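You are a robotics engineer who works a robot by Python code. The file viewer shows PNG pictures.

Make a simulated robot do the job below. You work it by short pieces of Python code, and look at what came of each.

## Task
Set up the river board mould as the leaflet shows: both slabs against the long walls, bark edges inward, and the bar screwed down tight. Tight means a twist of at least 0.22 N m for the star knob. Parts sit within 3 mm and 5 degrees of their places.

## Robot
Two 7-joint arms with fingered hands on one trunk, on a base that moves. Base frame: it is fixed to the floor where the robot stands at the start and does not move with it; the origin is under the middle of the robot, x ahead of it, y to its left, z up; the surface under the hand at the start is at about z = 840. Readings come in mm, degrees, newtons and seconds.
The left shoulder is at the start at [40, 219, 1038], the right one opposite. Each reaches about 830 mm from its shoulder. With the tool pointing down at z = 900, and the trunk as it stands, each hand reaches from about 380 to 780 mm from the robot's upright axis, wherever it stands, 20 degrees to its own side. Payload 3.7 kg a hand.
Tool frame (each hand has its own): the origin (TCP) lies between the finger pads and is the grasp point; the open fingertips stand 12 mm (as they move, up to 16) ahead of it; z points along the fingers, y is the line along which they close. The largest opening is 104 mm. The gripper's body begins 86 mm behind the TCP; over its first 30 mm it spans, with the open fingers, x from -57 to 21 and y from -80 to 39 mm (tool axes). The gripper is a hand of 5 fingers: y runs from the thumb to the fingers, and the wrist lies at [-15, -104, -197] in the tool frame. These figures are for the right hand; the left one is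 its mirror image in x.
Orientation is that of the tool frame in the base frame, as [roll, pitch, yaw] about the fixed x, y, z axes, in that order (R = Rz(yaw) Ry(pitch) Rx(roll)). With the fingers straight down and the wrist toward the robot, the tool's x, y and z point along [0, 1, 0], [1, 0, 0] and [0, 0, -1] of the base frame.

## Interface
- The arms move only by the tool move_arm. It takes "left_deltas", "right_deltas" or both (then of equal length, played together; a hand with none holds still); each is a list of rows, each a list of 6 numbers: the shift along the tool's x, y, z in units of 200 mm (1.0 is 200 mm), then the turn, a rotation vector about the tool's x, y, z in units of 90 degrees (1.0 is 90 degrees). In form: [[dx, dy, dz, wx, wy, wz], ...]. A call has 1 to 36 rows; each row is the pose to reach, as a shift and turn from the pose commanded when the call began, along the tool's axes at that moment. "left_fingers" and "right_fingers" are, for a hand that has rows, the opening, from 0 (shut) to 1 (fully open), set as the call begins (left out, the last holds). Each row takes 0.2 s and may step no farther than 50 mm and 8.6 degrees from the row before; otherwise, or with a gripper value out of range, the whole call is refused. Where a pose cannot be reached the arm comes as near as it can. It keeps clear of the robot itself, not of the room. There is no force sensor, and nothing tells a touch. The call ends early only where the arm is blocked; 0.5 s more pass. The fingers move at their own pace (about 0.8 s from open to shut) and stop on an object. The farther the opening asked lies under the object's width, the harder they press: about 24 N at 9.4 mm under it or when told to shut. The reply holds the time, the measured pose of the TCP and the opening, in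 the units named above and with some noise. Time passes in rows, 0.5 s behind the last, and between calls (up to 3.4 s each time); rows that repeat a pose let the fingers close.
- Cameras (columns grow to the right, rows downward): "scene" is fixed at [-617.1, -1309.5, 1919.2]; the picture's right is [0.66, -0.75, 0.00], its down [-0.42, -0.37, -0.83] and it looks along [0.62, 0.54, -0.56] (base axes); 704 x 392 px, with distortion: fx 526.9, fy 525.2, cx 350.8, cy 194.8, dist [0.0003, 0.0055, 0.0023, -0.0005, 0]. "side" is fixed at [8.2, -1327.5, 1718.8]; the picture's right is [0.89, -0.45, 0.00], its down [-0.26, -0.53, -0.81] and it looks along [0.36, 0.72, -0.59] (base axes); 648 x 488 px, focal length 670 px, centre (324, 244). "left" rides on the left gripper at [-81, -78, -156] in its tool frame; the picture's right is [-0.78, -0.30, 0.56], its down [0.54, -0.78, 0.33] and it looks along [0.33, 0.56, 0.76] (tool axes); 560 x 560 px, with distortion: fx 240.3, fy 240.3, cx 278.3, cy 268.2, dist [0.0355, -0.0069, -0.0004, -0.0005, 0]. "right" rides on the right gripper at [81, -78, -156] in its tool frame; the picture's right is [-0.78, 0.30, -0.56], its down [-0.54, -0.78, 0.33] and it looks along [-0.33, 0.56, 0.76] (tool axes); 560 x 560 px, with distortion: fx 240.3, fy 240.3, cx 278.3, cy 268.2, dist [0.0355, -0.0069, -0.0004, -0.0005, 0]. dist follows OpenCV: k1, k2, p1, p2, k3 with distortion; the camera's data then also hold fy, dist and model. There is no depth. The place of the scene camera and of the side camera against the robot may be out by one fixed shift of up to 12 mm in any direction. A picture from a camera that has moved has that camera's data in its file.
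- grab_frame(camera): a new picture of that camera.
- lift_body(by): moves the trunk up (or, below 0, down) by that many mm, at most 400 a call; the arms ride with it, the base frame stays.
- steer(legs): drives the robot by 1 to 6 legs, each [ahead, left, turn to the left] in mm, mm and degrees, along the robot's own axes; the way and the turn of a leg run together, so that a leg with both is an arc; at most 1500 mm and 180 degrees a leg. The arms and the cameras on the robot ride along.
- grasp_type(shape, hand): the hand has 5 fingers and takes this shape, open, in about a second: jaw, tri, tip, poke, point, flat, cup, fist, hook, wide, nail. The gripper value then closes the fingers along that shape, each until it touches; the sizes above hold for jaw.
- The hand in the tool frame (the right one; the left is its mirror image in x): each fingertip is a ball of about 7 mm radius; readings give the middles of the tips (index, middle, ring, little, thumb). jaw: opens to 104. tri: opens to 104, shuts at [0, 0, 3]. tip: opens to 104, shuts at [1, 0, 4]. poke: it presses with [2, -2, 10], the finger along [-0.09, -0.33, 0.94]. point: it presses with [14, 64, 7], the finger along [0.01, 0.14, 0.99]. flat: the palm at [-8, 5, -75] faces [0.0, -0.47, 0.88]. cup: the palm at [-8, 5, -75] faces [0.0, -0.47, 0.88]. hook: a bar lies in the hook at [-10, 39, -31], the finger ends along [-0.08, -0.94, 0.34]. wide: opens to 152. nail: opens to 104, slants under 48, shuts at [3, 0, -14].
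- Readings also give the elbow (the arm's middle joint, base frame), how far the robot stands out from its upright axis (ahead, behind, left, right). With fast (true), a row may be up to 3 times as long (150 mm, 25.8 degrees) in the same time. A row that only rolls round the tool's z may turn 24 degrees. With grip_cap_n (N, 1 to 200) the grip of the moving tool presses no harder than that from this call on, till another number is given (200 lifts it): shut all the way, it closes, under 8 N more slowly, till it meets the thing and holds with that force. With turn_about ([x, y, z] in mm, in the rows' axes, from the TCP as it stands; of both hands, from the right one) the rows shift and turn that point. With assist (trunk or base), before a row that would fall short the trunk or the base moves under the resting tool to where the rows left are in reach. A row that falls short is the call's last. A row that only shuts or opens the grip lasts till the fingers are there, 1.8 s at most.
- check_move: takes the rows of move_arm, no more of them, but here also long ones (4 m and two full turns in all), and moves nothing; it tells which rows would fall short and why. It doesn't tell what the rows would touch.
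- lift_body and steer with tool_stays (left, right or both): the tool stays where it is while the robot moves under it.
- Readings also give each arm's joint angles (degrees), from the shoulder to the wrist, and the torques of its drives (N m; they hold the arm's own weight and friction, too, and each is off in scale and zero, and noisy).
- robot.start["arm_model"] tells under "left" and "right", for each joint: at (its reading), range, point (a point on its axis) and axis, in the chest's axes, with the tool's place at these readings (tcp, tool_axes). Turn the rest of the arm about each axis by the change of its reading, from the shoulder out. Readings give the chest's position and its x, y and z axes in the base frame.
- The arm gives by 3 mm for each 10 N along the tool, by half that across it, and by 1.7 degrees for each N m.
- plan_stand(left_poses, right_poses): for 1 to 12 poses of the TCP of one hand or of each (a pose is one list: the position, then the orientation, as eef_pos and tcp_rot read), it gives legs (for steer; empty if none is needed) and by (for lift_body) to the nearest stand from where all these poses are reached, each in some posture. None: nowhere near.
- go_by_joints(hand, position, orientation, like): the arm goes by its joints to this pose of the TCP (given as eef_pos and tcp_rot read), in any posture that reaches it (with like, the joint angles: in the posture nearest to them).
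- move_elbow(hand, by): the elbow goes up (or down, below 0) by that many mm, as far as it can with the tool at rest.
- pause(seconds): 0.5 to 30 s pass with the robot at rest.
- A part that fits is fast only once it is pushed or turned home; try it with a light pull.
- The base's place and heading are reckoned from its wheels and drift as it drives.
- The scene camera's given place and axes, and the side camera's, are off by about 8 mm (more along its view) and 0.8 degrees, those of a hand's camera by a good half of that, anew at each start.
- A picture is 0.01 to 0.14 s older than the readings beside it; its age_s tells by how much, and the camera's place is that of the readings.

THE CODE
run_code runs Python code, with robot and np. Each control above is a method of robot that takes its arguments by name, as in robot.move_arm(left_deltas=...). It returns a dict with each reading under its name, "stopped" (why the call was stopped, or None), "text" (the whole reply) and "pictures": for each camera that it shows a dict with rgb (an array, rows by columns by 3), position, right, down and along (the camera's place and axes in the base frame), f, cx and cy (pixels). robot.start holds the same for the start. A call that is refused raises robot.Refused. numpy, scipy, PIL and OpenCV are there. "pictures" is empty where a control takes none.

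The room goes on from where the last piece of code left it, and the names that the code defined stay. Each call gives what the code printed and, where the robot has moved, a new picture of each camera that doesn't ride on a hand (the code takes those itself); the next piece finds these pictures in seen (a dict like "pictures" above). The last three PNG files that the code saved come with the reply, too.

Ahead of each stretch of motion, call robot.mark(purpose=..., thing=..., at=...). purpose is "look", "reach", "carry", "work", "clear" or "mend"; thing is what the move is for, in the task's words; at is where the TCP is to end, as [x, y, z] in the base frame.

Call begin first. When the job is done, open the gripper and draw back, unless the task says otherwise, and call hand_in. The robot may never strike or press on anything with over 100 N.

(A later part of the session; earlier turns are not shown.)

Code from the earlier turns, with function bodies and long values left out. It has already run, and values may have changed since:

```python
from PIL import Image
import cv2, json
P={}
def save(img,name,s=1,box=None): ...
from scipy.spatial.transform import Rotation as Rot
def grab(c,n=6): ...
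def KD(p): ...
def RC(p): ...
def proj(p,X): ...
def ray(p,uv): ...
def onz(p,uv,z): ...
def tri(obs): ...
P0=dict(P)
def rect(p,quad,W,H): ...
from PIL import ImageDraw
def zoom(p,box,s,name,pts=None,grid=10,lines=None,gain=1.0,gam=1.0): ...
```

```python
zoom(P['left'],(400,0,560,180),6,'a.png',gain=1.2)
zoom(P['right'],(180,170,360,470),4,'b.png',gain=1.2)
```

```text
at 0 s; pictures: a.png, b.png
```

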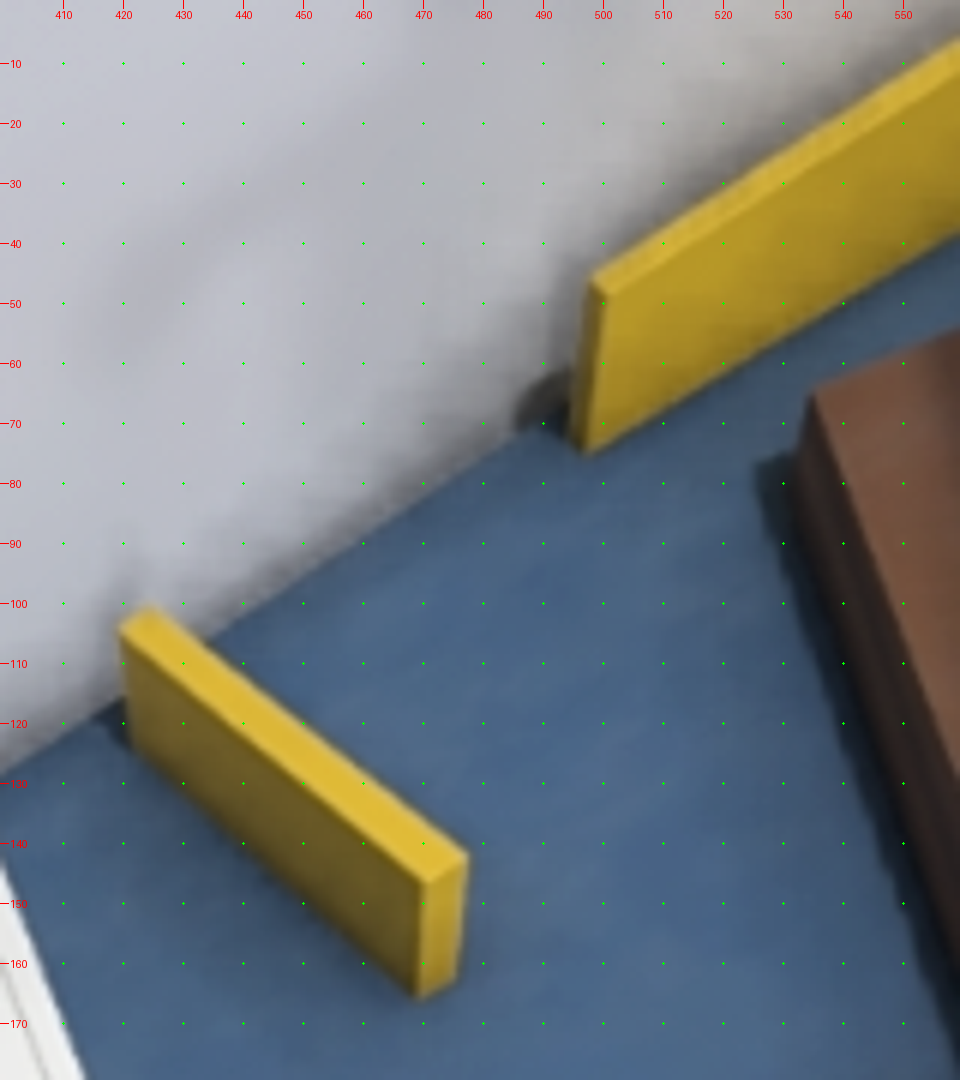

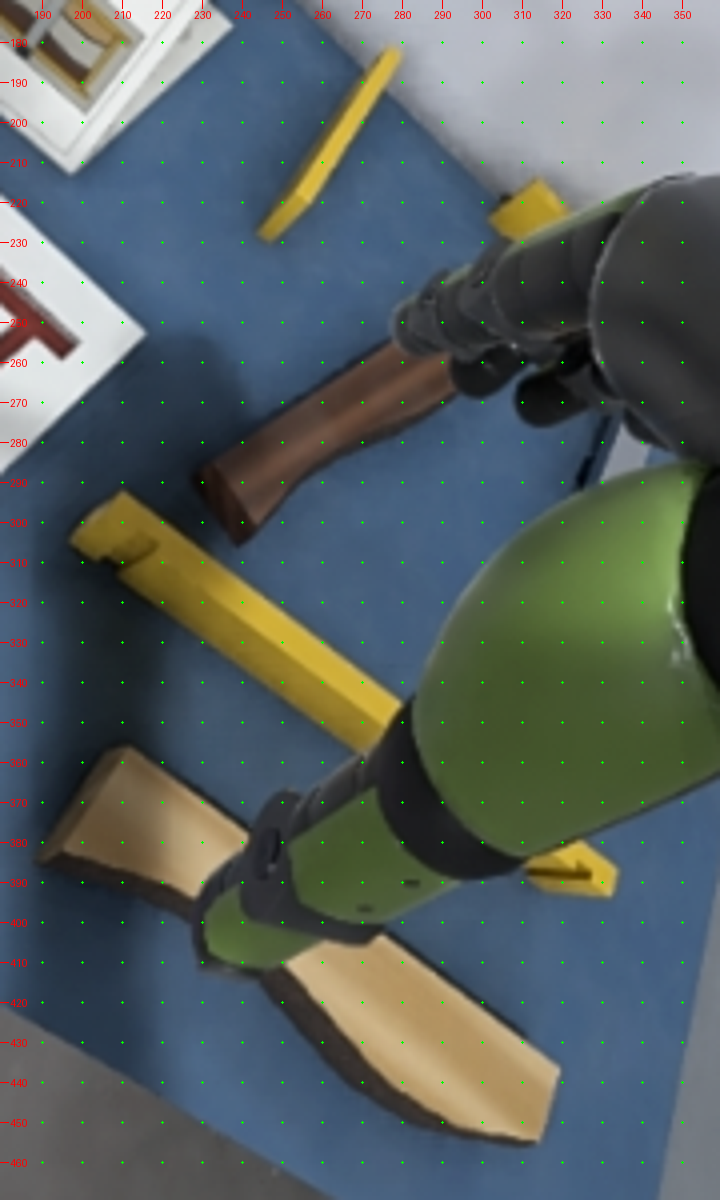

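```python
O={
'pNL':{'side':(198.2,181.2),'left':(319.5,402.7)},
'pFL':{'side':(298.3,168.5),'left':(299.3,284.3),'right':(56.1,101.7),'scene':(304.7,157.7)},
'pFR':{'side':(337.7,260.2),'left':(504.3,210.3),'right':(216.5,252.9),'scene':(364.7,202.9)},
'pNR':{'side':(215.7,279.2),'right':(114.9,349.5),'scene':(301.7,230.7)},
'gNLo':{'side':(211.7,183.2),'left':(325.3,383.5)},
'gNLi':{'side':(218.2,182.5),'left':(323.8,374.8)},
'gNRo':{'side':(230,270.7),'right':(122.1,325.1)},
'gNRi':{'side':(237.7,269.7),'right':(130.9,317.5)},
'gFLi':{'side':(281.5,174.7),'left':(309.8,299.8),'right':(37.3,116.9)},
'gFLo':{'side':(287.5,174.2),'left':(308.5,294),'right':(47.5,114.9)},
'gFRi':{'side':(313.2,258.3),'left':(505.3,238.3),'right':(195.1,259.7)},
'gFRo':{'side':(320.7,257.3),'left':(500.3,230.5),'right':(199.5,255.1)},
'iFL':{'left':(321.5,296.3),'right':(53.5,131.3)},
'iFR':{'left':(482.3,246),'right':(183.7,249.7)},
'iNR':{'left':(541.8,342.5),'right':(115.7,306.3)},
'sFb':{'side':(309.7,210.8),'left':(384,260.8),'right':(137.9,187.5),'scene':(328.9,179.5)},
'sFt':{'side':(308.8,179.5),'left':(373.8,244.5),'right':(142.3,160.3),'scene':(328.1,161.1)},
'sNb':{'side':(212.8,223.7),'right':(7.9,253.5)},
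'sNt':{'side':(209.3,192.2),'left':(424.3,381.8)},
'lfTR':{'side':(421.5,123),'left':(367,58.5),'right':(284.5,99.5),'scene':(392,113.5)},
'lfTL':{'side':(351.2,53.7),'left':(187.5,203.5),'scene':(320.3,81.6)},
'lfBR':{'side':(351.2,238.6),'left':(427.8,216),'right':(197.2,213.2),'scene':(361.3,189.7)},
'lfBL':{'side':(296.5,152.7),'left':(265.8,292.5),'right':(12.8,54.7),'scene':(294.3,149)},
'k1':{'side':(183.3,161),'left':(273.2,423)},
'S1_nRt':{'side':(399.3,242.8),'left':(477.5,141.7),'scene':(395.5,184.2),'right':(257.5,220)},
'S1_nRb':{'side':(398.8,263.3),'left':(475.5,162.3),'scene':(395.3,197.2),'right':(247,229.8)},
'S1_fRt':{'side':(468.8,224.3),'left':(425,100),'scene':(425.6,166.5),'right':(280,183)},
'S2_nLt':{'side':(502,260.3),'left':(500.5,49),'scene':(454.2,181.3)},
'S2_nLb':{'side':(498,281.8),'left':(497.3,75.5),'scene':(453.2,194)},
'S2_nRt':{'side':(547.3,315.5),'scene':(491,202.3)},
'S2_nRb':{'side':(541.8,337),'scene':(490,215.2)},
'A_fLt':{'side':(298,268.3),'right':(210,292.3),'scene':(350,211)},
'A_fRt':{'side':(364.3,401),'right':(334,388),'scene':(431.5,265.4)},
'A_nRt':{'side':(355.3,403.3),'right':(332.5,393.3),'scene':(428,267.7)},
'A_nRb':{'side':(354.3,426.2),'scene':(426.7,281.8)},
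'B_nRt':{'side':(440,194.7),'scene':(400.3,154.5)},
'B_nRb':{'side':(436.5,215.3),'scene':(399.5,166.7)},
'Ls_fLt':{'side':(265,310.7),'right':(211.3,355.5),'scene':(345.2,238.5)},
'Ls_fRt':{'side':(307.5,434),'right':(319.3,437),'scene':(411,290.2)},
'Ls_nRt':{'side':(286.3,439.5),'right':(314,454.6),'scene':(402.6,295.5)},
'Ls_nLt':{'side':(239,316),'scene':(332.6,245)},
'D_fLt':{'side':(478.7,281.7),'left':(534.5,64.7),'scene':(446.5,195.3)},
'D_nLt':{'side':(329,281.5),'scene':(369.7,215.5),'right':(235,281.5)},
'bar_hN':{'side':(397.1,364.9),'scene':(433,245.6)},
'bar_hF':{'side':(512.7,337.3),'scene':(479.9,217.7)},
}
for k,o in O.items():
    X,e=tri([(P[c],uv) for c,uv in o.items()]); print(k,X,e)
```

```text
pNL [380.1 123.  840.2] [3.5, 3.5]
pFL [638.4  61.6 845.3] [10.4, 4.3, 13.4, 16.4]
pFR [ 544.5 -339.   850.9] [9.1, 4.2, 9.2, 12.1]
pNR [ 290.1 -278.5  845.7] [5.5, 10.4, 15.3]
gNLo [406.9  94.  843.2] [4.0, 4.0]
gNLi [422.7  89.8 843.4] [4.1, 4.1]
gNRo [ 322.6 -256.6  841.5] [0.3, 0.3]
gNRi [ 338.9 -260.7  841.6] [0.4, 0.4]
gFLi [581.6  55.8 848.5] [7.1, 9.6, 9.2]
gFLo [597.4  52.4 848. ] [7.6, 8.8, 8.6]
gFRi [ 497.3 -304.8  852.9] [5.5, 8.0, 6.9]
gFRo [ 512.9 -308.1  852.7] [5.4, 8.5, 7.7]
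iFL [559.4  11.8 882.9] [6.4, 6.4]
iFR [ 495.3 -270.2  879.5] [5.3, 5.3]
iNR [ 344.1 -236.   875. ] [6.2, 6.2]
sFb [ 576.2 -135.1  848.4] [9.4, 4.6, 11.7, 13.2]
sFt [ 575.4 -134.8  932.6] [9.3, 5.8, 12.4, 13.4]
sNb [350.3 -64.9 834.5] [0.2, 0.2]
sNt [348.8 -86.7 933.3] [3.8, 3.8]
lfTR [ 769.6 -276.3 1098.5] [9.9, 5.8, 11.3, 9.8]
lfTL [ 820.   128.5 1100.3] [7.1, 11.2, 11.1]
lfBR [ 623.  -255.4  829.8] [9.6, 5.0, 11.4, 13.4]
lfBL [683.1 170.8 828.5] [10.8, 4.9, 13.8, 17.2]
k1 [379.7 253.5 832.8] [3.2, 3.2]
S1_nRt [ 669.4 -380.9  886.7] [10.4, 5.3, 9.5, 8.6]
S1_nRb [ 671.2 -380.9  829. ] [8.8, 5.3, 10.4, 9.5]
S1_fRt [ 841.  -391.2  887.5] [10.3, 5.4, 10.6, 10.0]
S2_nLt [ 818.9 -532.2  890. ] [9.6, 3.5, 9.0]
S2_nLb [ 819.1 -533.6  834.5] [10.3, 3.4, 10.1]
S2_nRt [ 743.1 -725.7  927.8] [0.6, 0.6]
S2_nRb [ 735.1 -733.2  884.6] [0.5, 0.5]
A_fLt [ 440.9 -361.1  880.5] [7.6, 6.0, 12.5]
A_fRt [ 385.5 -726.6  890.5] [5.4, 5.7, 10.1]
A_nRt [ 371.8 -724.1  890.1] [6.3, 4.7, 9.8]
A_nRb [ 351.7 -746.   868.9] [1.3, 1.3]
B_nRt [ 804.1 -310.8  924.6] [0.0, 0.0]
B_nRb [ 797.9 -315.1  874.5] [0.5, 0.5]
Ls_fLt [ 339.8 -427.7  859.5] [7.0, 7.9, 14.1]
Ls_fRt [ 284.3 -728.   868. ] [4.8, 6.8, 10.7]
Ls_nRt [ 251.5 -722.4  867.7] [5.1, 7.4, 11.7]
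Ls_nLt [ 272.2 -455.3  895.1] [1.4, 1.4]
D_fLt [ 754.1 -545.1  867.9] [9.3, 3.7, 8.0]
D_nLt [ 495.9 -402.2  856.2] [12.8, 11.9, 6.5]
bar_hN [ 461.  -690.8  903.1] [0.7, 0.7]
bar_hF [ 666.9 -730.5  911.3] [0.4, 0.4]
at 0 s; pictures: none, as the robot has not moved
```

```python
from scipy.optimize import least_squares
def corr(p,c):
    q=dict(p); R=RC(p)
    q['position']=p['position']+np.array(c[:3])@R
    R2=Rot.from_rotvec(np.radians(c[3:6])).as_matrix().T@R
    q['right'],q['down'],q['along']=R2
    return q
O['S2_nRt']={'side':(547.3,315.5),'scene':(491,202.3)}
cams=['side','scene','left','right']
names=list(O)
X0=np.array([tri([(P0[c],uv) for c,uv in O[k].items()])[0] for k in names])
ix={k:i for i,k in enumerate(names)}
platep=[k for k in names if k[0] in 'pgi']+['sFb','sNb']
tablep=['S1_nRb','S2_nLb','S2_nRb','A_nRb','B_nRb']
topp=['S1_nRt','S1_fRt','S2_nLt','S2_nRt','A_fLt','A_fRt','A_nRt','B_nRt']
slabp=['Ls_fLt','Ls_fRt','Ls_nRt','Ls_nLt','D_fLt','D_nLt']
vert=[('sFb','sFt'),('sNb','sNt'),('S1_nRt','S1_nRb'),('S2_nLt','S2_nLb'),('S2_nRt','S2_nRb'),('A_nRt','A_nRb'),('B_nRt','B_nRb')]
def res(v):
    C=v[:24].reshape(4,6); X=v[24:].reshape(-1,3); r=[]
    for i,c in enumerate(cams):
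        q=corr(P0[c],C[i]); ks=[k for k in names if c in O[k]]
        r+=list(((proj(q,X[[ix[k] for k in ks]])-np.array([O[k][c] for k in ks]))/0.5).ravel())
        r+=list(C[i]/([10,10,12,.6,.6,.6] if i<2 else [3,3,3,.35,.35,.35]))
    for g in (platep,tablep,topp,slabp,['bar_hN','bar_hF'],['sFt','sNt']):
        z=X[[ix[k] for k in g],2]; r+=list((z-z.mean())/.3)
    for a,b in vert: r+=list((X[ix[a],:2]-X[ix[b],:2])/.5)
    return np.array(r)
s=least_squares(res,np.r_[np.zeros(24),X0.ravel()],loss='soft_l1')
C=s.x[:24].reshape(4,6);X=s.x[24:].reshape(-1,3)
np.set_printoptions(precision=2)
print(C,s.cost)
Q0={c:corr(P0[c],C[i]) for i,c in enumerate(cams)}
for k in names: print(k,X[ix[k]],[round(float(np.linalg.norm(proj(Q0[c],X[ix[k]])[0]-uv)),1) for c,uv in O[k].items()])
```

```text
[[-1.47 -5.47  2.84  0.34  0.11  0.17]
 [-2.36 -1.83 -1.11  0.3  -0.52  0.76]
 [-2.96  5.67 -0.23  0.09  0.07 -0.14]
 [ 6.93  0.99  7.18  0.02 -0.15  0.14]] 37.75851729789784
pNL [378.67 113.41 864.83] [0.3, 0.1]
pFL [628.58  56.17 864.86] [0.2, 0.2, 0.2, 0.1]
pFR [ 538.42 -333.96  864.89] [0.3, 0.1, 0.4, 0.2]
pNR [ 287.58 -276.99  864.81] [0.4, 0.1, 0.4]
gNLo [405.12  87.35 864.86] [0.1, 0.1]
gNLi [420.54  83.49 864.85] [0.2, 0.1]
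gNRo [ 323.65 -264.08  864.84] [0.1, 0.1]
gNRi [ 339.54 -268.14  864.84] [0.2, 0.1]
gFLi [576.99  48.04 864.84] [0.2, 0.4, 0.3]
gFLo [592.4   43.98 864.83] [0.2, 0.3, 0.1]
gFRi [ 495.67 -304.    864.87] [0.2, 0.1, 0.0]
gFRo [ 510.98 -307.61  864.86] [0.1, 0.3, 0.6]
iFL [570.13  17.98 864.84] [0.1, 0.1]
iFR [ 501.97 -274.1   864.85] [0.0, 0.1]
iNR [ 346.38 -238.09  864.82] [0.2, 0.6]
sFb [ 568.31 -134.98  864.89] [0.1, 0.1, 0.4, 0.6]
sFt [ 568.11 -134.92  948.2 ] [0.4, 0.1, 0.4, 0.2]
sNb [349.14 -84.64 864.88] [0.2, 0.1]
sNt [349.16 -84.78 948.24] [0.2, 0.2]
lfTR [ 762.92 -273.91 1106.3 ] [0.2, 0.2, 0.1, 0.7]
lfTL [ 824.06  142.6  1106.43] [0.3, 0.1, 0.4]
lfBR [ 614.87 -252.58  845.09] [0.1, 0.1, 0.4, 0.7]
lfBL [672.28 162.35 849.56] [0.2, 0.2, 0.4, 0.3]
k1 [377.47 234.28 862.03] [0.0, 0.0]
S1_nRt [ 662.47 -376.2   898.56] [0.7, 0.2, 0.6, 0.2]
S1_nRb [ 662.6  -376.19  843.15] [0.6, 0.2, 0.3, 0.4]
S1_fRt [ 831.77 -387.01  898.6 ] [0.1, 0.4, 0.2, 0.5]
S2_nLt [ 813.79 -521.85  898.45] [0.0, 0.6, 0.3]
S2_nLb [ 813.73 -522.14  843.1 ] [0.1, 0.3, 0.6]
S2_nRt [ 781.91 -690.14  898.48] [0.3, 0.8]
S2_nRb [ 782.06 -690.17  843.18] [0.3, 0.3]
A_fLt [ 434.87 -358.86  898.52] [0.3, 0.1, 0.3]
A_fRt [ 384.42 -715.34  898.58] [0.4, 0.7, 0.1]
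A_nRt [ 370.23 -712.79  898.55] [0.0, 0.3, 0.1]
A_nRb [ 370.16 -712.76  843.12] [0.1, 0.1]
B_nRt [ 844.53 -257.93  898.59] [0.5, 0.2]
B_nRb [ 844.34 -257.87  843.09] [0.7, 0.1]
Ls_fLt [ 336.68 -422.21  875.84] [0.2, 0.3, 0.3]
Ls_fRt [ 284.35 -716.37  875.93] [0.3, 0.3, 0.1]
Ls_nRt [ 251.69 -710.65  875.87] [0.2, 0.1, 0.2]
Ls_nLt [ 287.25 -414.69  875.89] [0.1, 0.1]
D_fLt [ 749.7  -534.54  875.88] [0.1, 0.2, 0.3]
D_nLt [ 485.71 -400.77  875.9 ] [1.1, 1.0, 3.9]
bar_hN [ 484.64 -654.93  876.89] [0.1, 0.1]
bar_hF [ 705.81 -691.14  876.89] [0.1, 0.1]
at 0 s; pictures: none, as the robot has not moved
```

```python
def ortho(p,z,xr,yr,s,name=None,grid=50,gain=1.0,polys=None):
    # picture up = +x, picture right = -y
    H=int((xr[1]-xr[0])*s);W=int((yr[1]-yr[0])*s)
    xs=xr[1]-(np.arange(H)+.5)/s; ys=yr[1]-(np.arange(W)+.5)/s
    G=np.stack(np.meshgrid(xs,ys,indexing='ij'),-1).reshape(-1,2)
    X=np.c_[G,np.full(len(G),z)]
    uv=proj(p,X); dep=(X-p['position'])@p['along']; c=(X-p['position'])@RC(p).T
    bad=(dep<=0)|(np.hypot(c[:,0],c[:,1])>1.75*dep); uv[bad]=-100
    uv=uv.reshape(H,W,2).astype(np.float32)
    im=cv2.remap(p['rgb'],uv[...,0],uv[...,1],cv2.INTER_CUBIC)
    im=Image.fromarray(np.clip(im.astype(float)*gain,0,255).astype(np.uint8)); d=ImageDraw.Draw(im)
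    T=lambda x,y:((yr[1]-y)*s,(xr[1]-x)*s)
    if grid:
        for x in range(int(np.ceil(xr[0]/grid))*grid,int(xr[1]),grid):
            d.text((2,T(x,0)[1]-5),str(x),fill=(255,0,0))
            for y in range(int(np.ceil(yr[0]/grid))*grid,int(yr[1]),grid):
                a,b=T(x,y); d.ellipse([a-1,b-1,a+1,b+1],fill=(0,255,0))
        for y in range(int(np.ceil(yr[0]/grid))*grid,int(yr[1]),grid): d.text((T(0,y)[0]-10,2),str(y),fill=(255,0,0))
    for L in polys or []: d.line([T(*q[:2]) for q in L],fill=(255,0,255))
    if name: im.save(name)
    return im
ortho(Q0['side'],843,(150,1000),(-950,400),1,'a.png')
S=Q0['side']
print('B top near edge',onz(S,[(440,194.7),(420,175),(403,156.5)],898.5))
print('B top far edge',onz(S,[(444.6,193.6),(425,172.5),(405,152)],898.5))
print('B bottom',onz(S,[(436.5,215.3),(430,209),(405,182)],843))
print('stand',onz(S,[(428,223),(409,200),(409.3,205),(373,212)],844))
print('table back edge',onz(S,[(449,212),(470,234),(495,261),(560,334),(636,424)],843))
print('table corners',onz(S,[(160.5,160.5),(298,139.5),(253,487),(638,424)],843))
print('knobs',onz(S,[(183.3,161),(217,166.7)],862))
zoom(P['scene'],(190,60,430,200),5,'b.png',gain=1.2)
```

```text
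B top near edge [[ 846.38 -256.85  898.5 ]
 [ 855.12 -159.56  898.5 ]
 [ 868.17  -61.51  898.5 ]]
B top far edge [[ 858.72 -257.66  898.5 ]
 [ 872.75 -154.89  898.5 ]
 [ 885.62  -43.4   898.5 ]]
B bottom [[ 842.33 -257.96  843.  ]
 [ 844.03 -228.16  843.  ]
 [ 858.37  -93.69  843.  ]]
stand [[ 805.25 -277.2   844.  ]
 [ 820.   -172.46  844.  ]
 [ 808.4  -191.96  844.  ]
 [ 714.49 -179.05  844.  ]]
table back edge [[ 877.06 -259.58  843.  ]
 [ 866.41 -356.38  843.  ]
 [ 853.11 -462.86  843.  ]
 [ 819.06 -698.63  843.  ]
 [ 781.34 -915.19  843.  ]]
table corners [[ 331.69  299.41  843.  ]
 [ 713.73  243.25  843.  ]
 [ 181.52 -742.85  843.  ]
 [ 784.24 -916.66  843.  ]]
knobs [[377.53 234.57 862.  ]
 [446.52 165.64 862.  ]]
at 0 s; pictures: a.png, b.png
```

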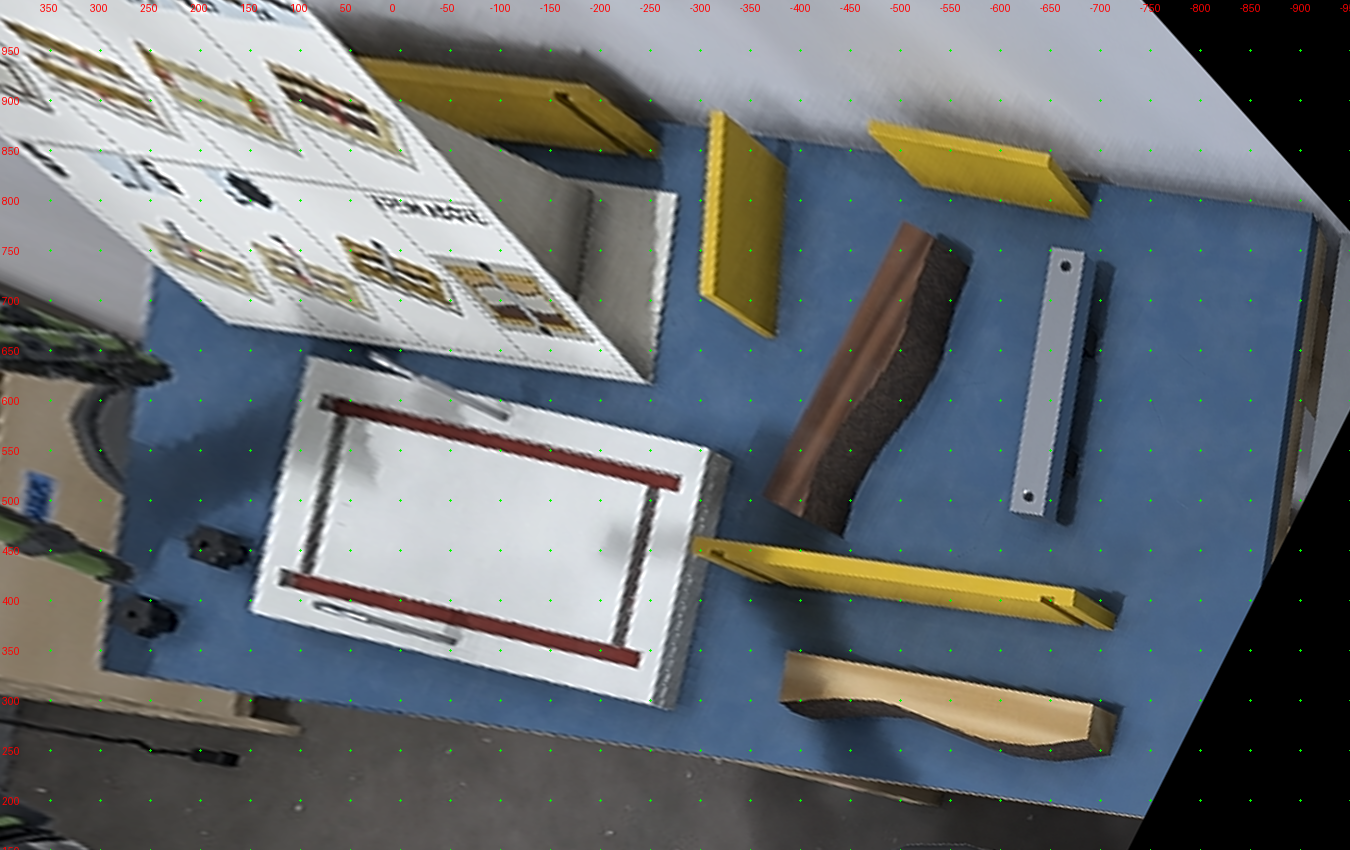

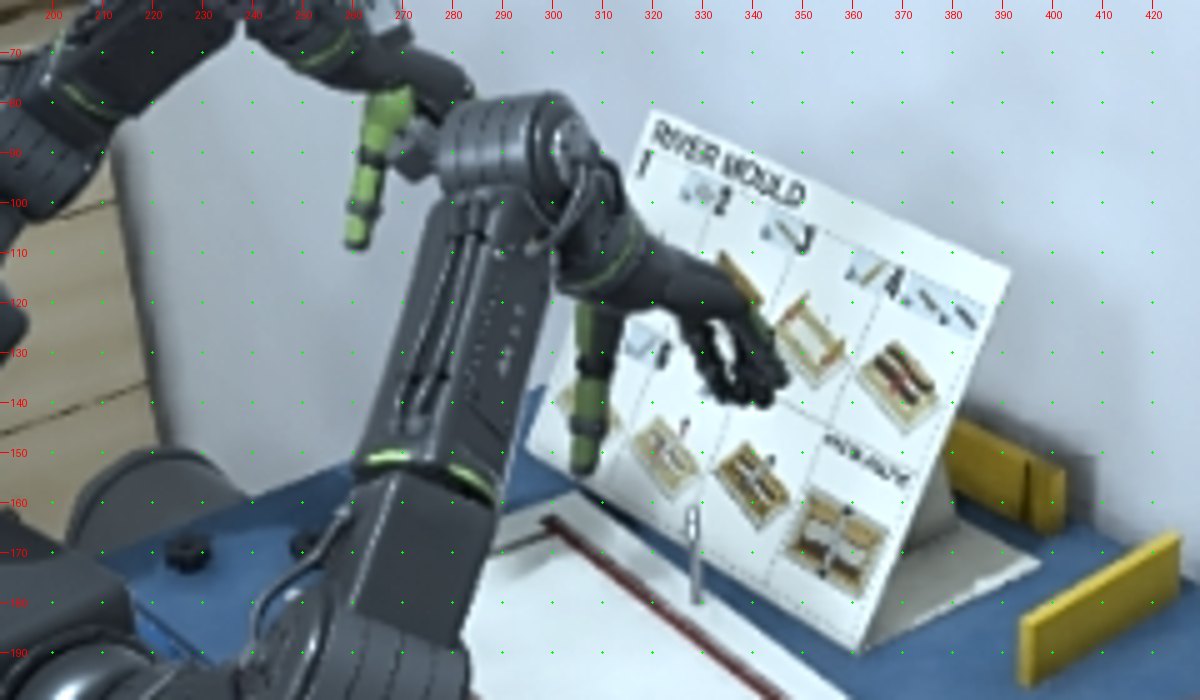

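```python
zoom(P0['side'],(400,160,500,260),11,'a.png',gain=1.3,gam=.8)
zoom(P0['side'],(520,300,648,470),7,'b.png',gain=1.2,gam=.8)
zoom(P0['scene'],(0,0,352,392),3,'c.png',gain=1.2,gam=.8,grid=20)
```

```text
at 0 s; pictures: a.png, b.png, c.png
```

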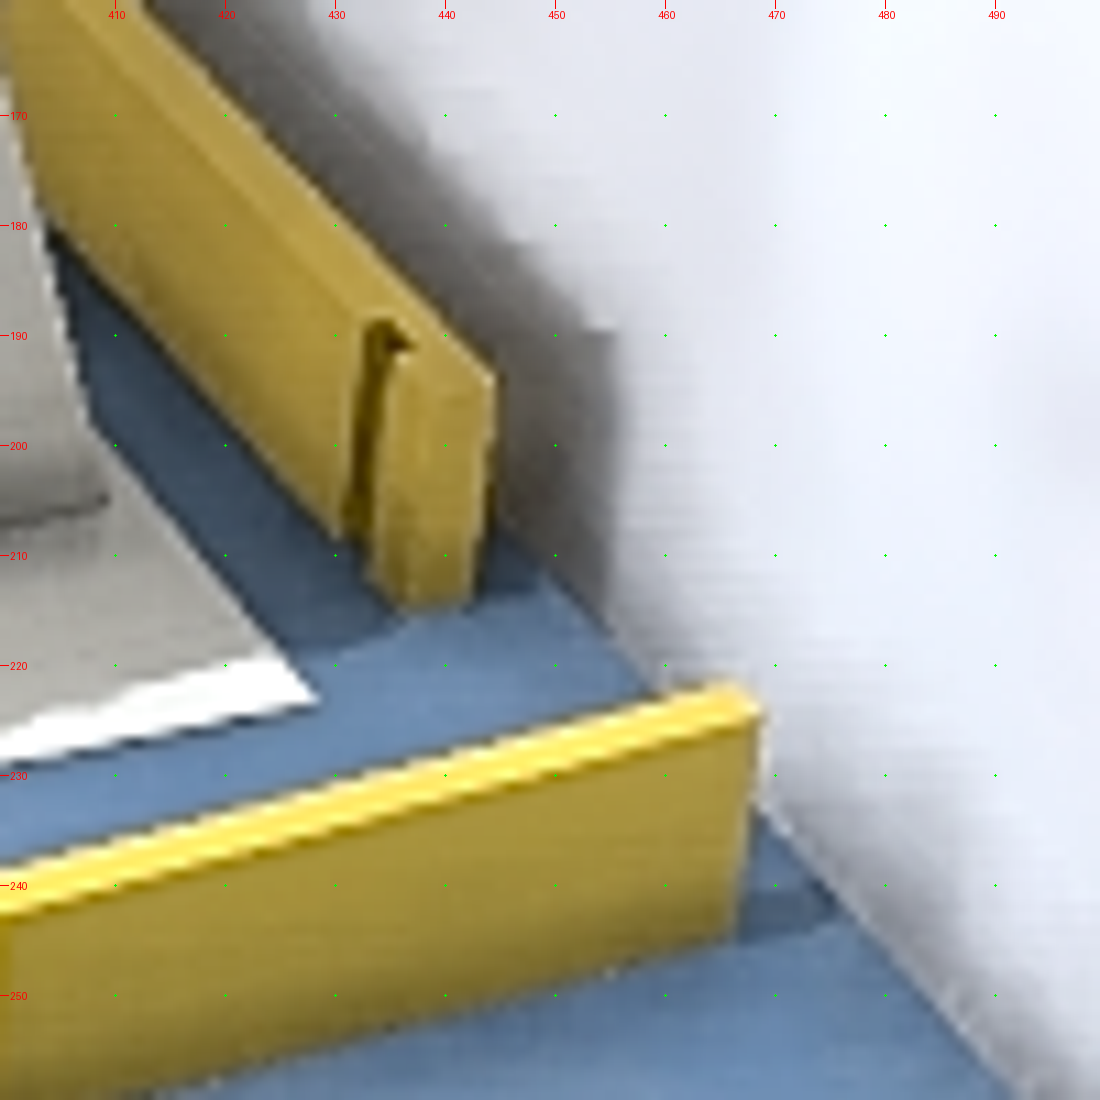

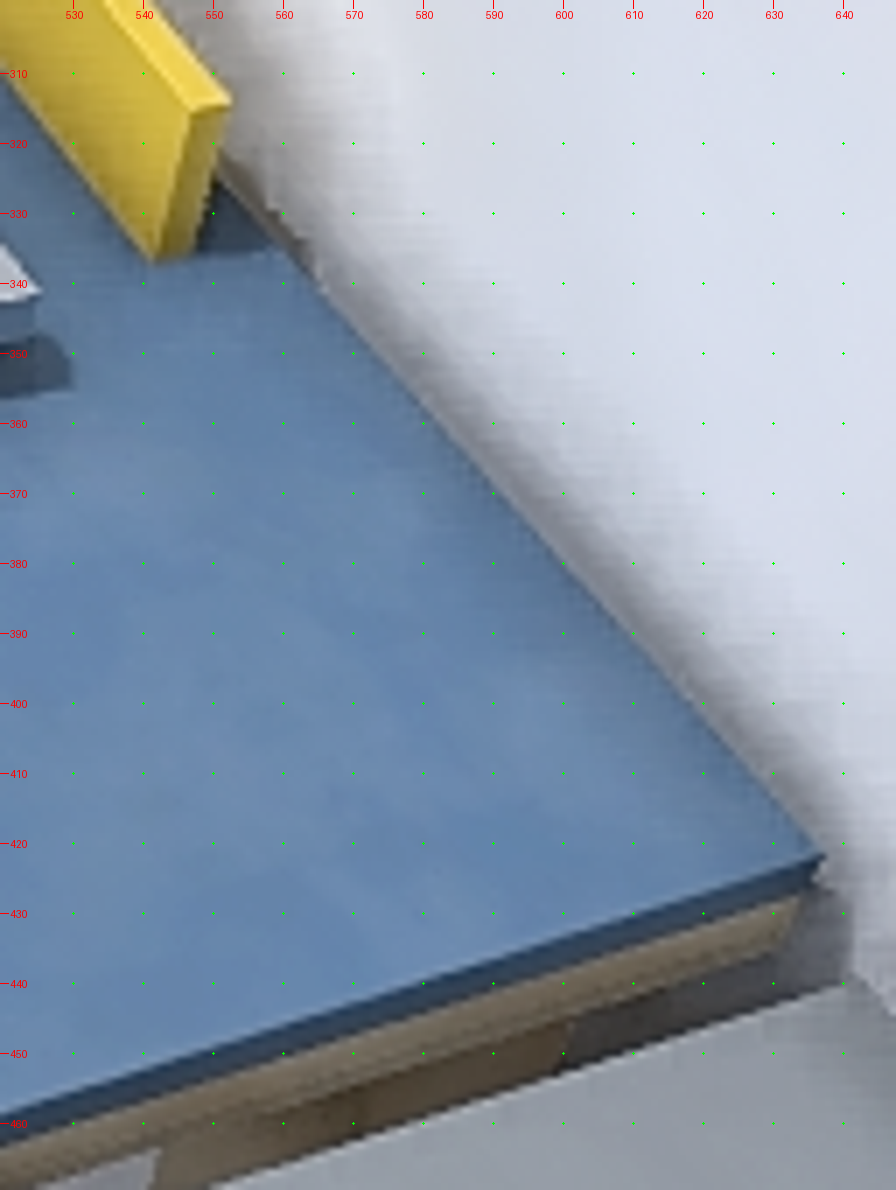

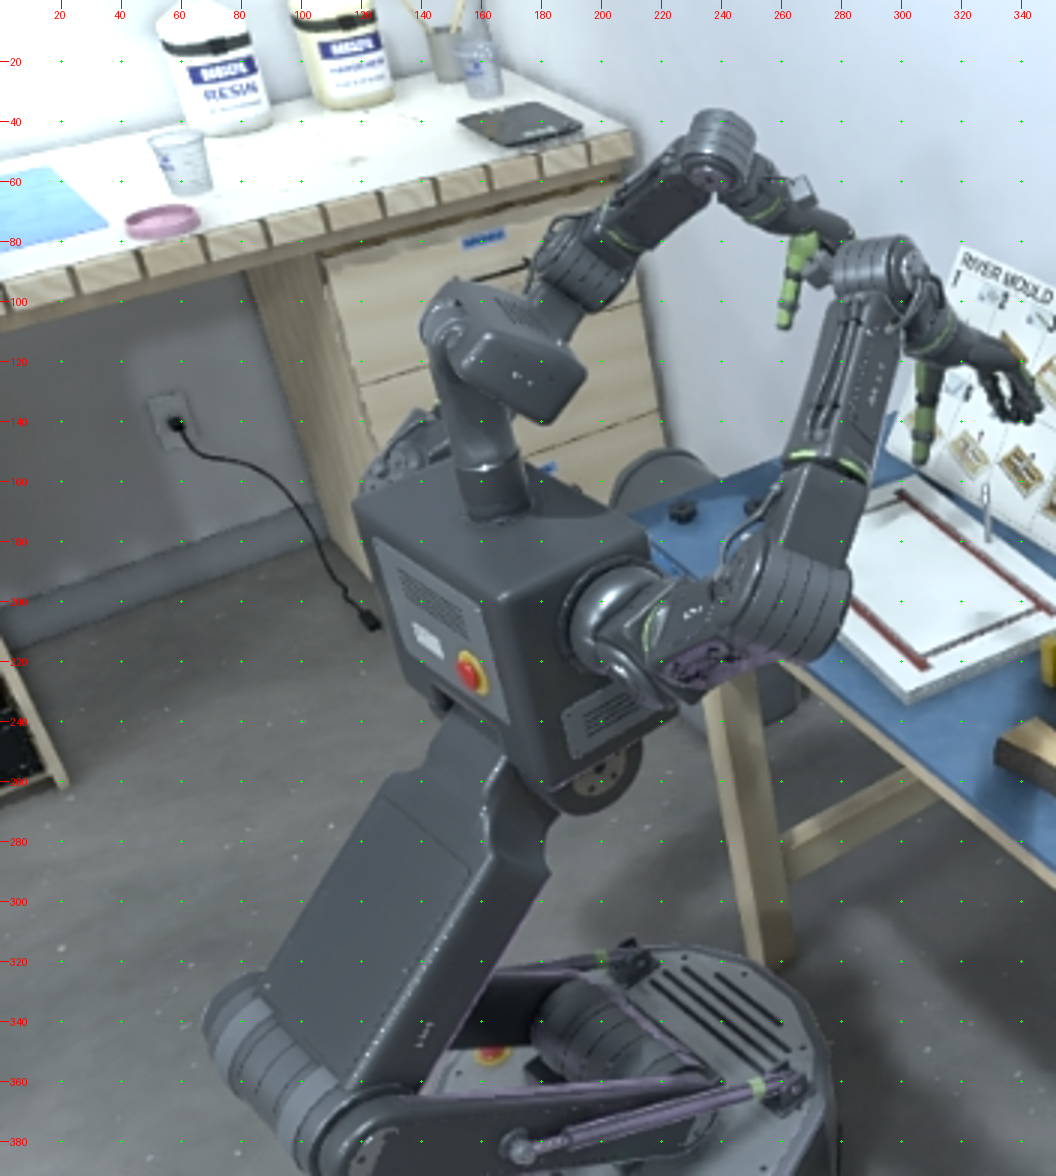

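```python
def Rm(rpy): return Rot.from_euler('xyz',rpy,degrees=True).as_matrix()
def rpy(R): return Rot.from_matrix(R).as_euler('xyz',degrees=True)
def planeview(p,o,ea,eb,ar,br,s,name=None,grid=20,gain=1.0,gam=1.0,pts=None):
    W=int((ar[1]-ar[0])*s);H=int((br[1]-br[0])*s)
    a=ar[0]+(np.arange(W)+.5)/s;b=br[0]+(np.arange(H)+.5)/s
    A,B=np.meshgrid(a,b); X=np.array(o)+A.reshape(-1,1)*np.array(ea)+B.reshape(-1,1)*np.array(eb)
    uv=proj(p,X); c=(X-p['position'])@RC(p).T
    uv[(c[:,2]<=0)|(np.hypot(c[:,0],c[:,1])>1.75*c[:,2])]=-100
    uv=uv.reshape(H,W,2).astype(np.float32)
    im=cv2.remap(p['rgb'],uv[...,0],uv[...,1],cv2.INTER_CUBIC)
    im=Image.fromarray(np.clip(255*(im.astype(float)*gain/255)**gam,0,255).astype(np.uint8)); d=ImageDraw.Draw(im)
    T=lambda x,y:((x-ar[0])*s,(y-br[0])*s)
    if grid:
        for x in range(int(np.ceil(ar[0]/grid))*grid,int(ar[1]),grid):
            d.text((T(x,0)[0]-8,2),str(x),fill=(255,0,0))
            for y in range(int(np.ceil(br[0]/grid))*grid,int(br[1]),grid):
                u,v=T(x,y); d.ellipse([u-1,v-1,u+1,v+1],fill=(0,255,0))
        for y in range(int(np.ceil(br[0]/grid))*grid,int(br[1]),grid): d.text((2,T(0,y)[1]-5),str(y),fill=(255,0,0))
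    for q in (pts if pts is not None else []):
        u,v=T(*q); d.line([u-5,v,u+5,v],fill=(255,0,255)); d.line([u,v-5,u,v+5],fill=(255,0,255))
    if name: im.save(name)
    return im
st=robot.start
pR=np.array(st['right_eef_pos']);RR=Rm(st['right_tcp_rot']);pL=np.array(st['left_eef_pos']);RL=Rm(st['left_tcp_rot'])
tips=np.array(st['right_fingertips'])
pts=np.r_[pR+np.r_[tips,[[81,-78,-156],[-15,-104,-197]]]@RR.T, pL+np.r_[np.array(st['left_fingertips']),[[-81,-78,-156],[15,-104,-197]]]@RL.T]
zoom(Q0['side'],(110,0,300,170),6,'a.png',pts=proj(Q0['side'],pts),gain=1.3,gam=.7)
zoom(Q0['scene'],(215,30,360,165),8,'b.png',pts=proj(Q0['scene'],pts),gain=1.3,gam=.7)
zoom(P0['right'],(220,190,560,480),4,'c.png',pts=proj(P0['right'],pts[:5]),gain=1.3,gam=.7,grid=20)
print(proj(Q0['right'],pts[:5]),proj(P0['right'],pts[:5]))
```

```text
[[283.34 252.73]
 [297.28 262.55]
 [312.65 270.86]
 [339.76 274.94]
 [239.3  395.96]] [[290.09 254.22]
 [303.34 263.71]
 [318.12 271.78]
 [344.65 275.84]
 [250.72 391.44]]
at 0 s; pictures: a.png, b.png, c.png
```

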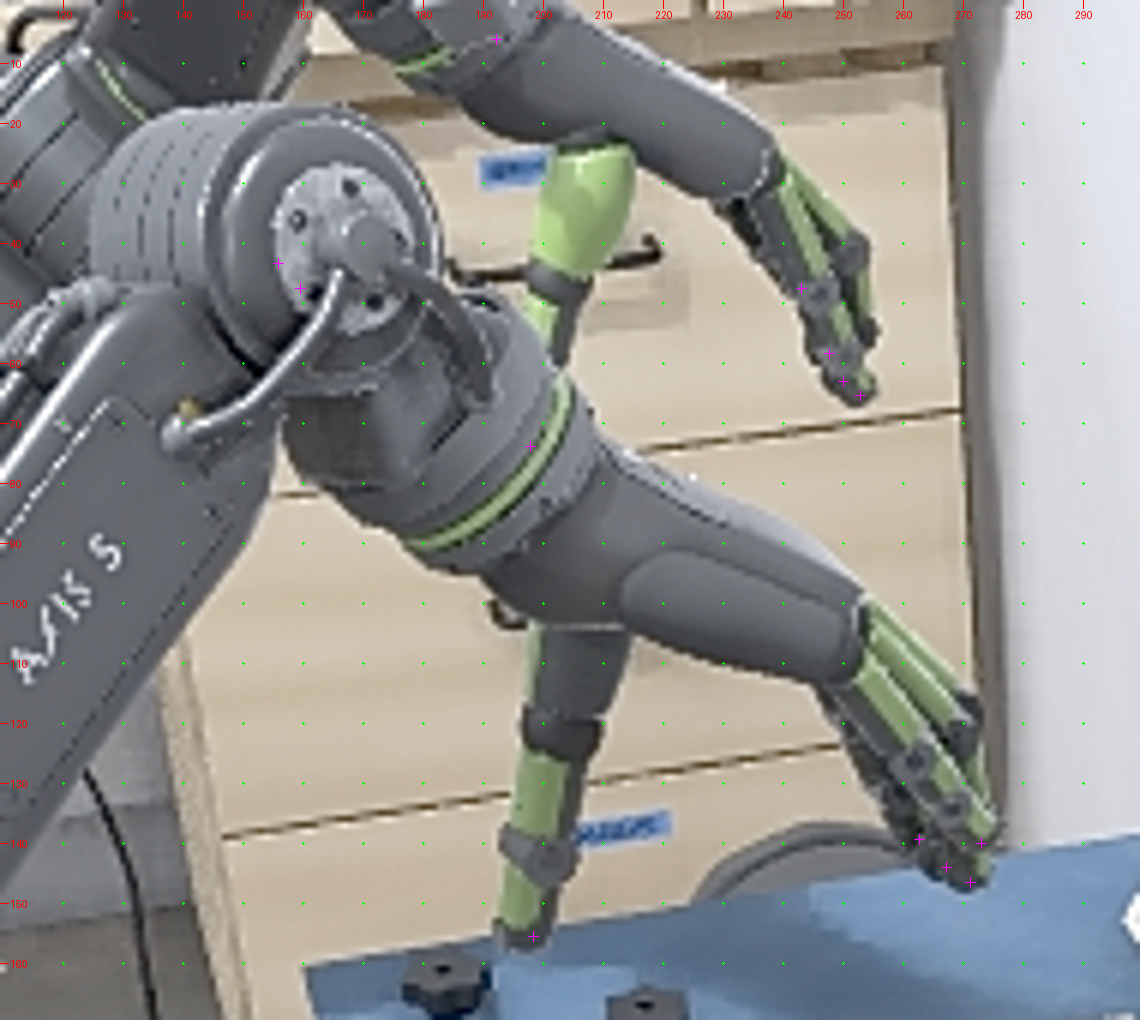

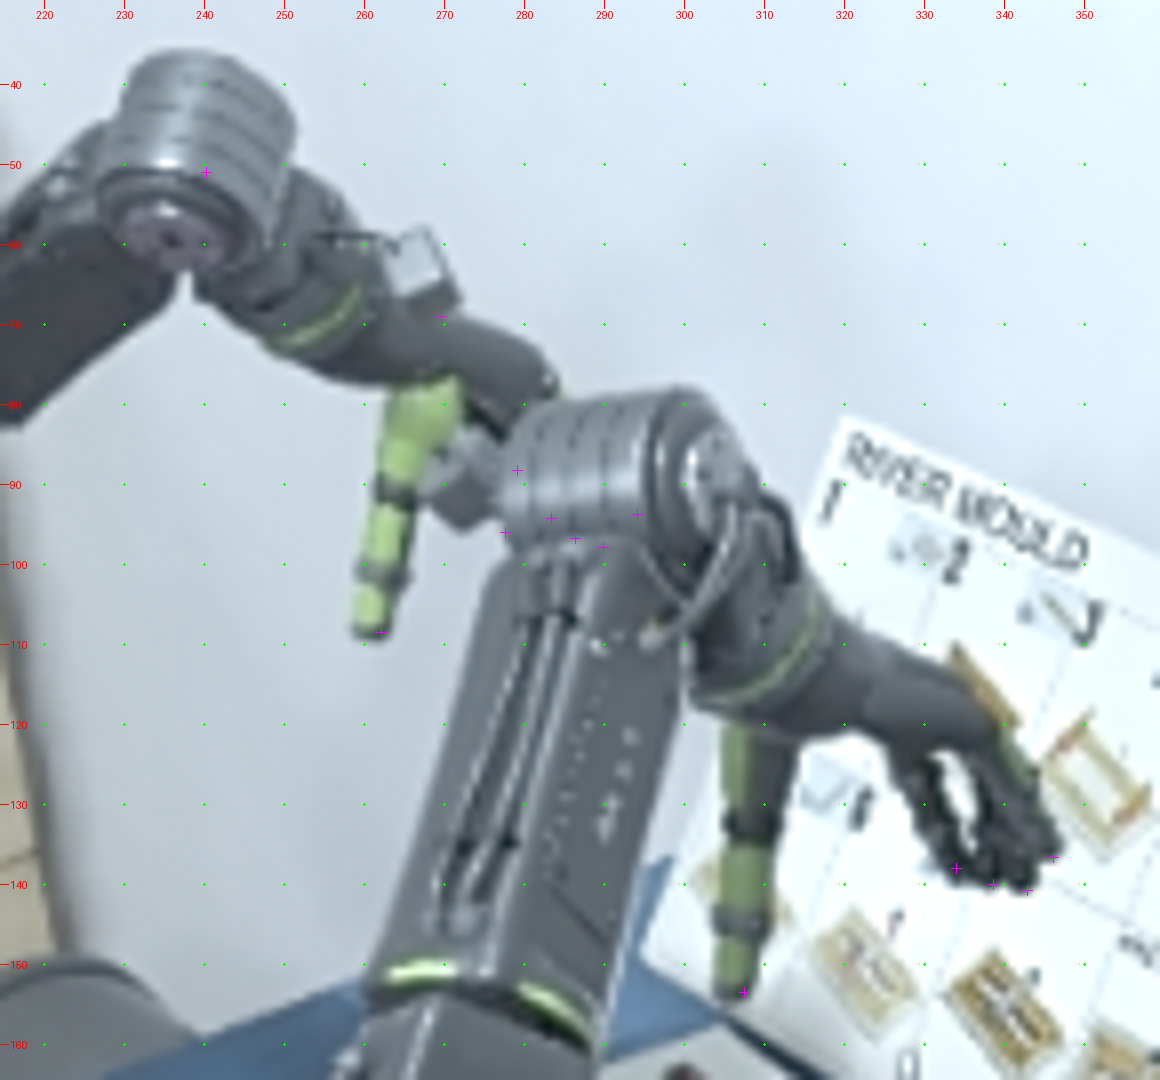

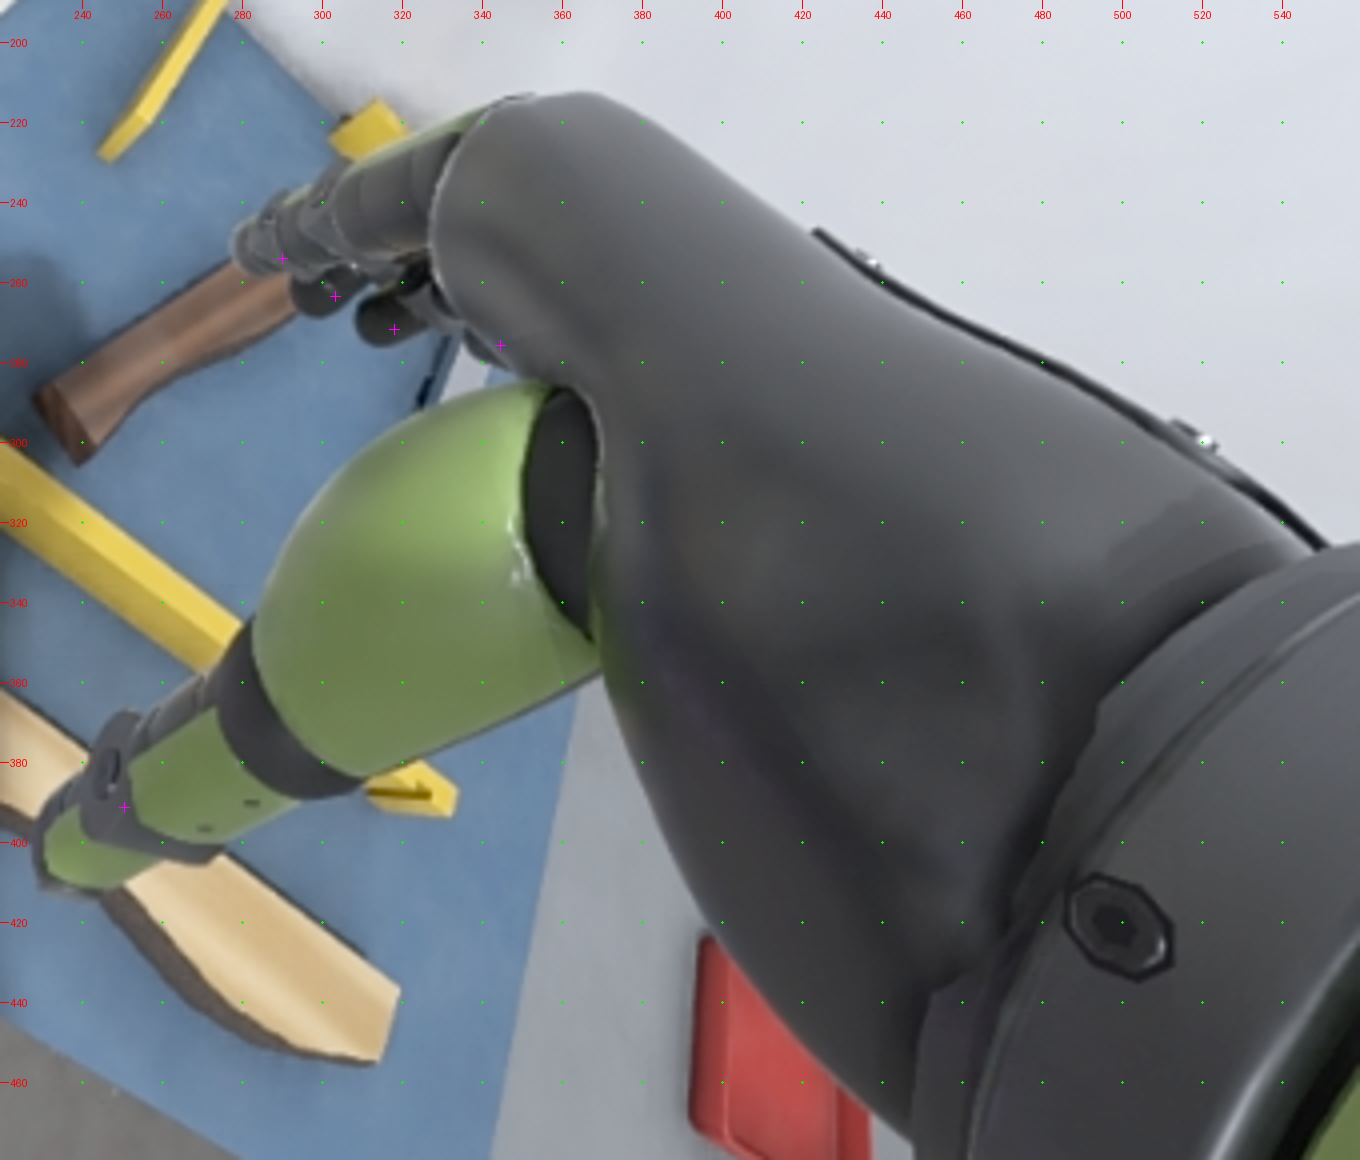

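```python
planeview(Q0['side'],pR+RR@[-40,0,0],RR[:,1],RR[:,2],(-180,110),(-270,30),4,'a.png',gain=1.3,gam=.7,pts=tips[:,1:])
planeview(Q0['side'],pL+RL@[-8,0,0],RL[:,1],RL[:,2],(-120,110),(-180,30),5,'b.png',gain=1.3,gam=.7,pts=tips[:,1:])
zoom(P0['left'],(0,200,340,480),4,'c.png',pts=proj(Q0['left'],pts[7:12]),gain=1.3,gam=.7,grid=20)
```

```text
at 0 s; pictures: a.png, b.png, c.png
```

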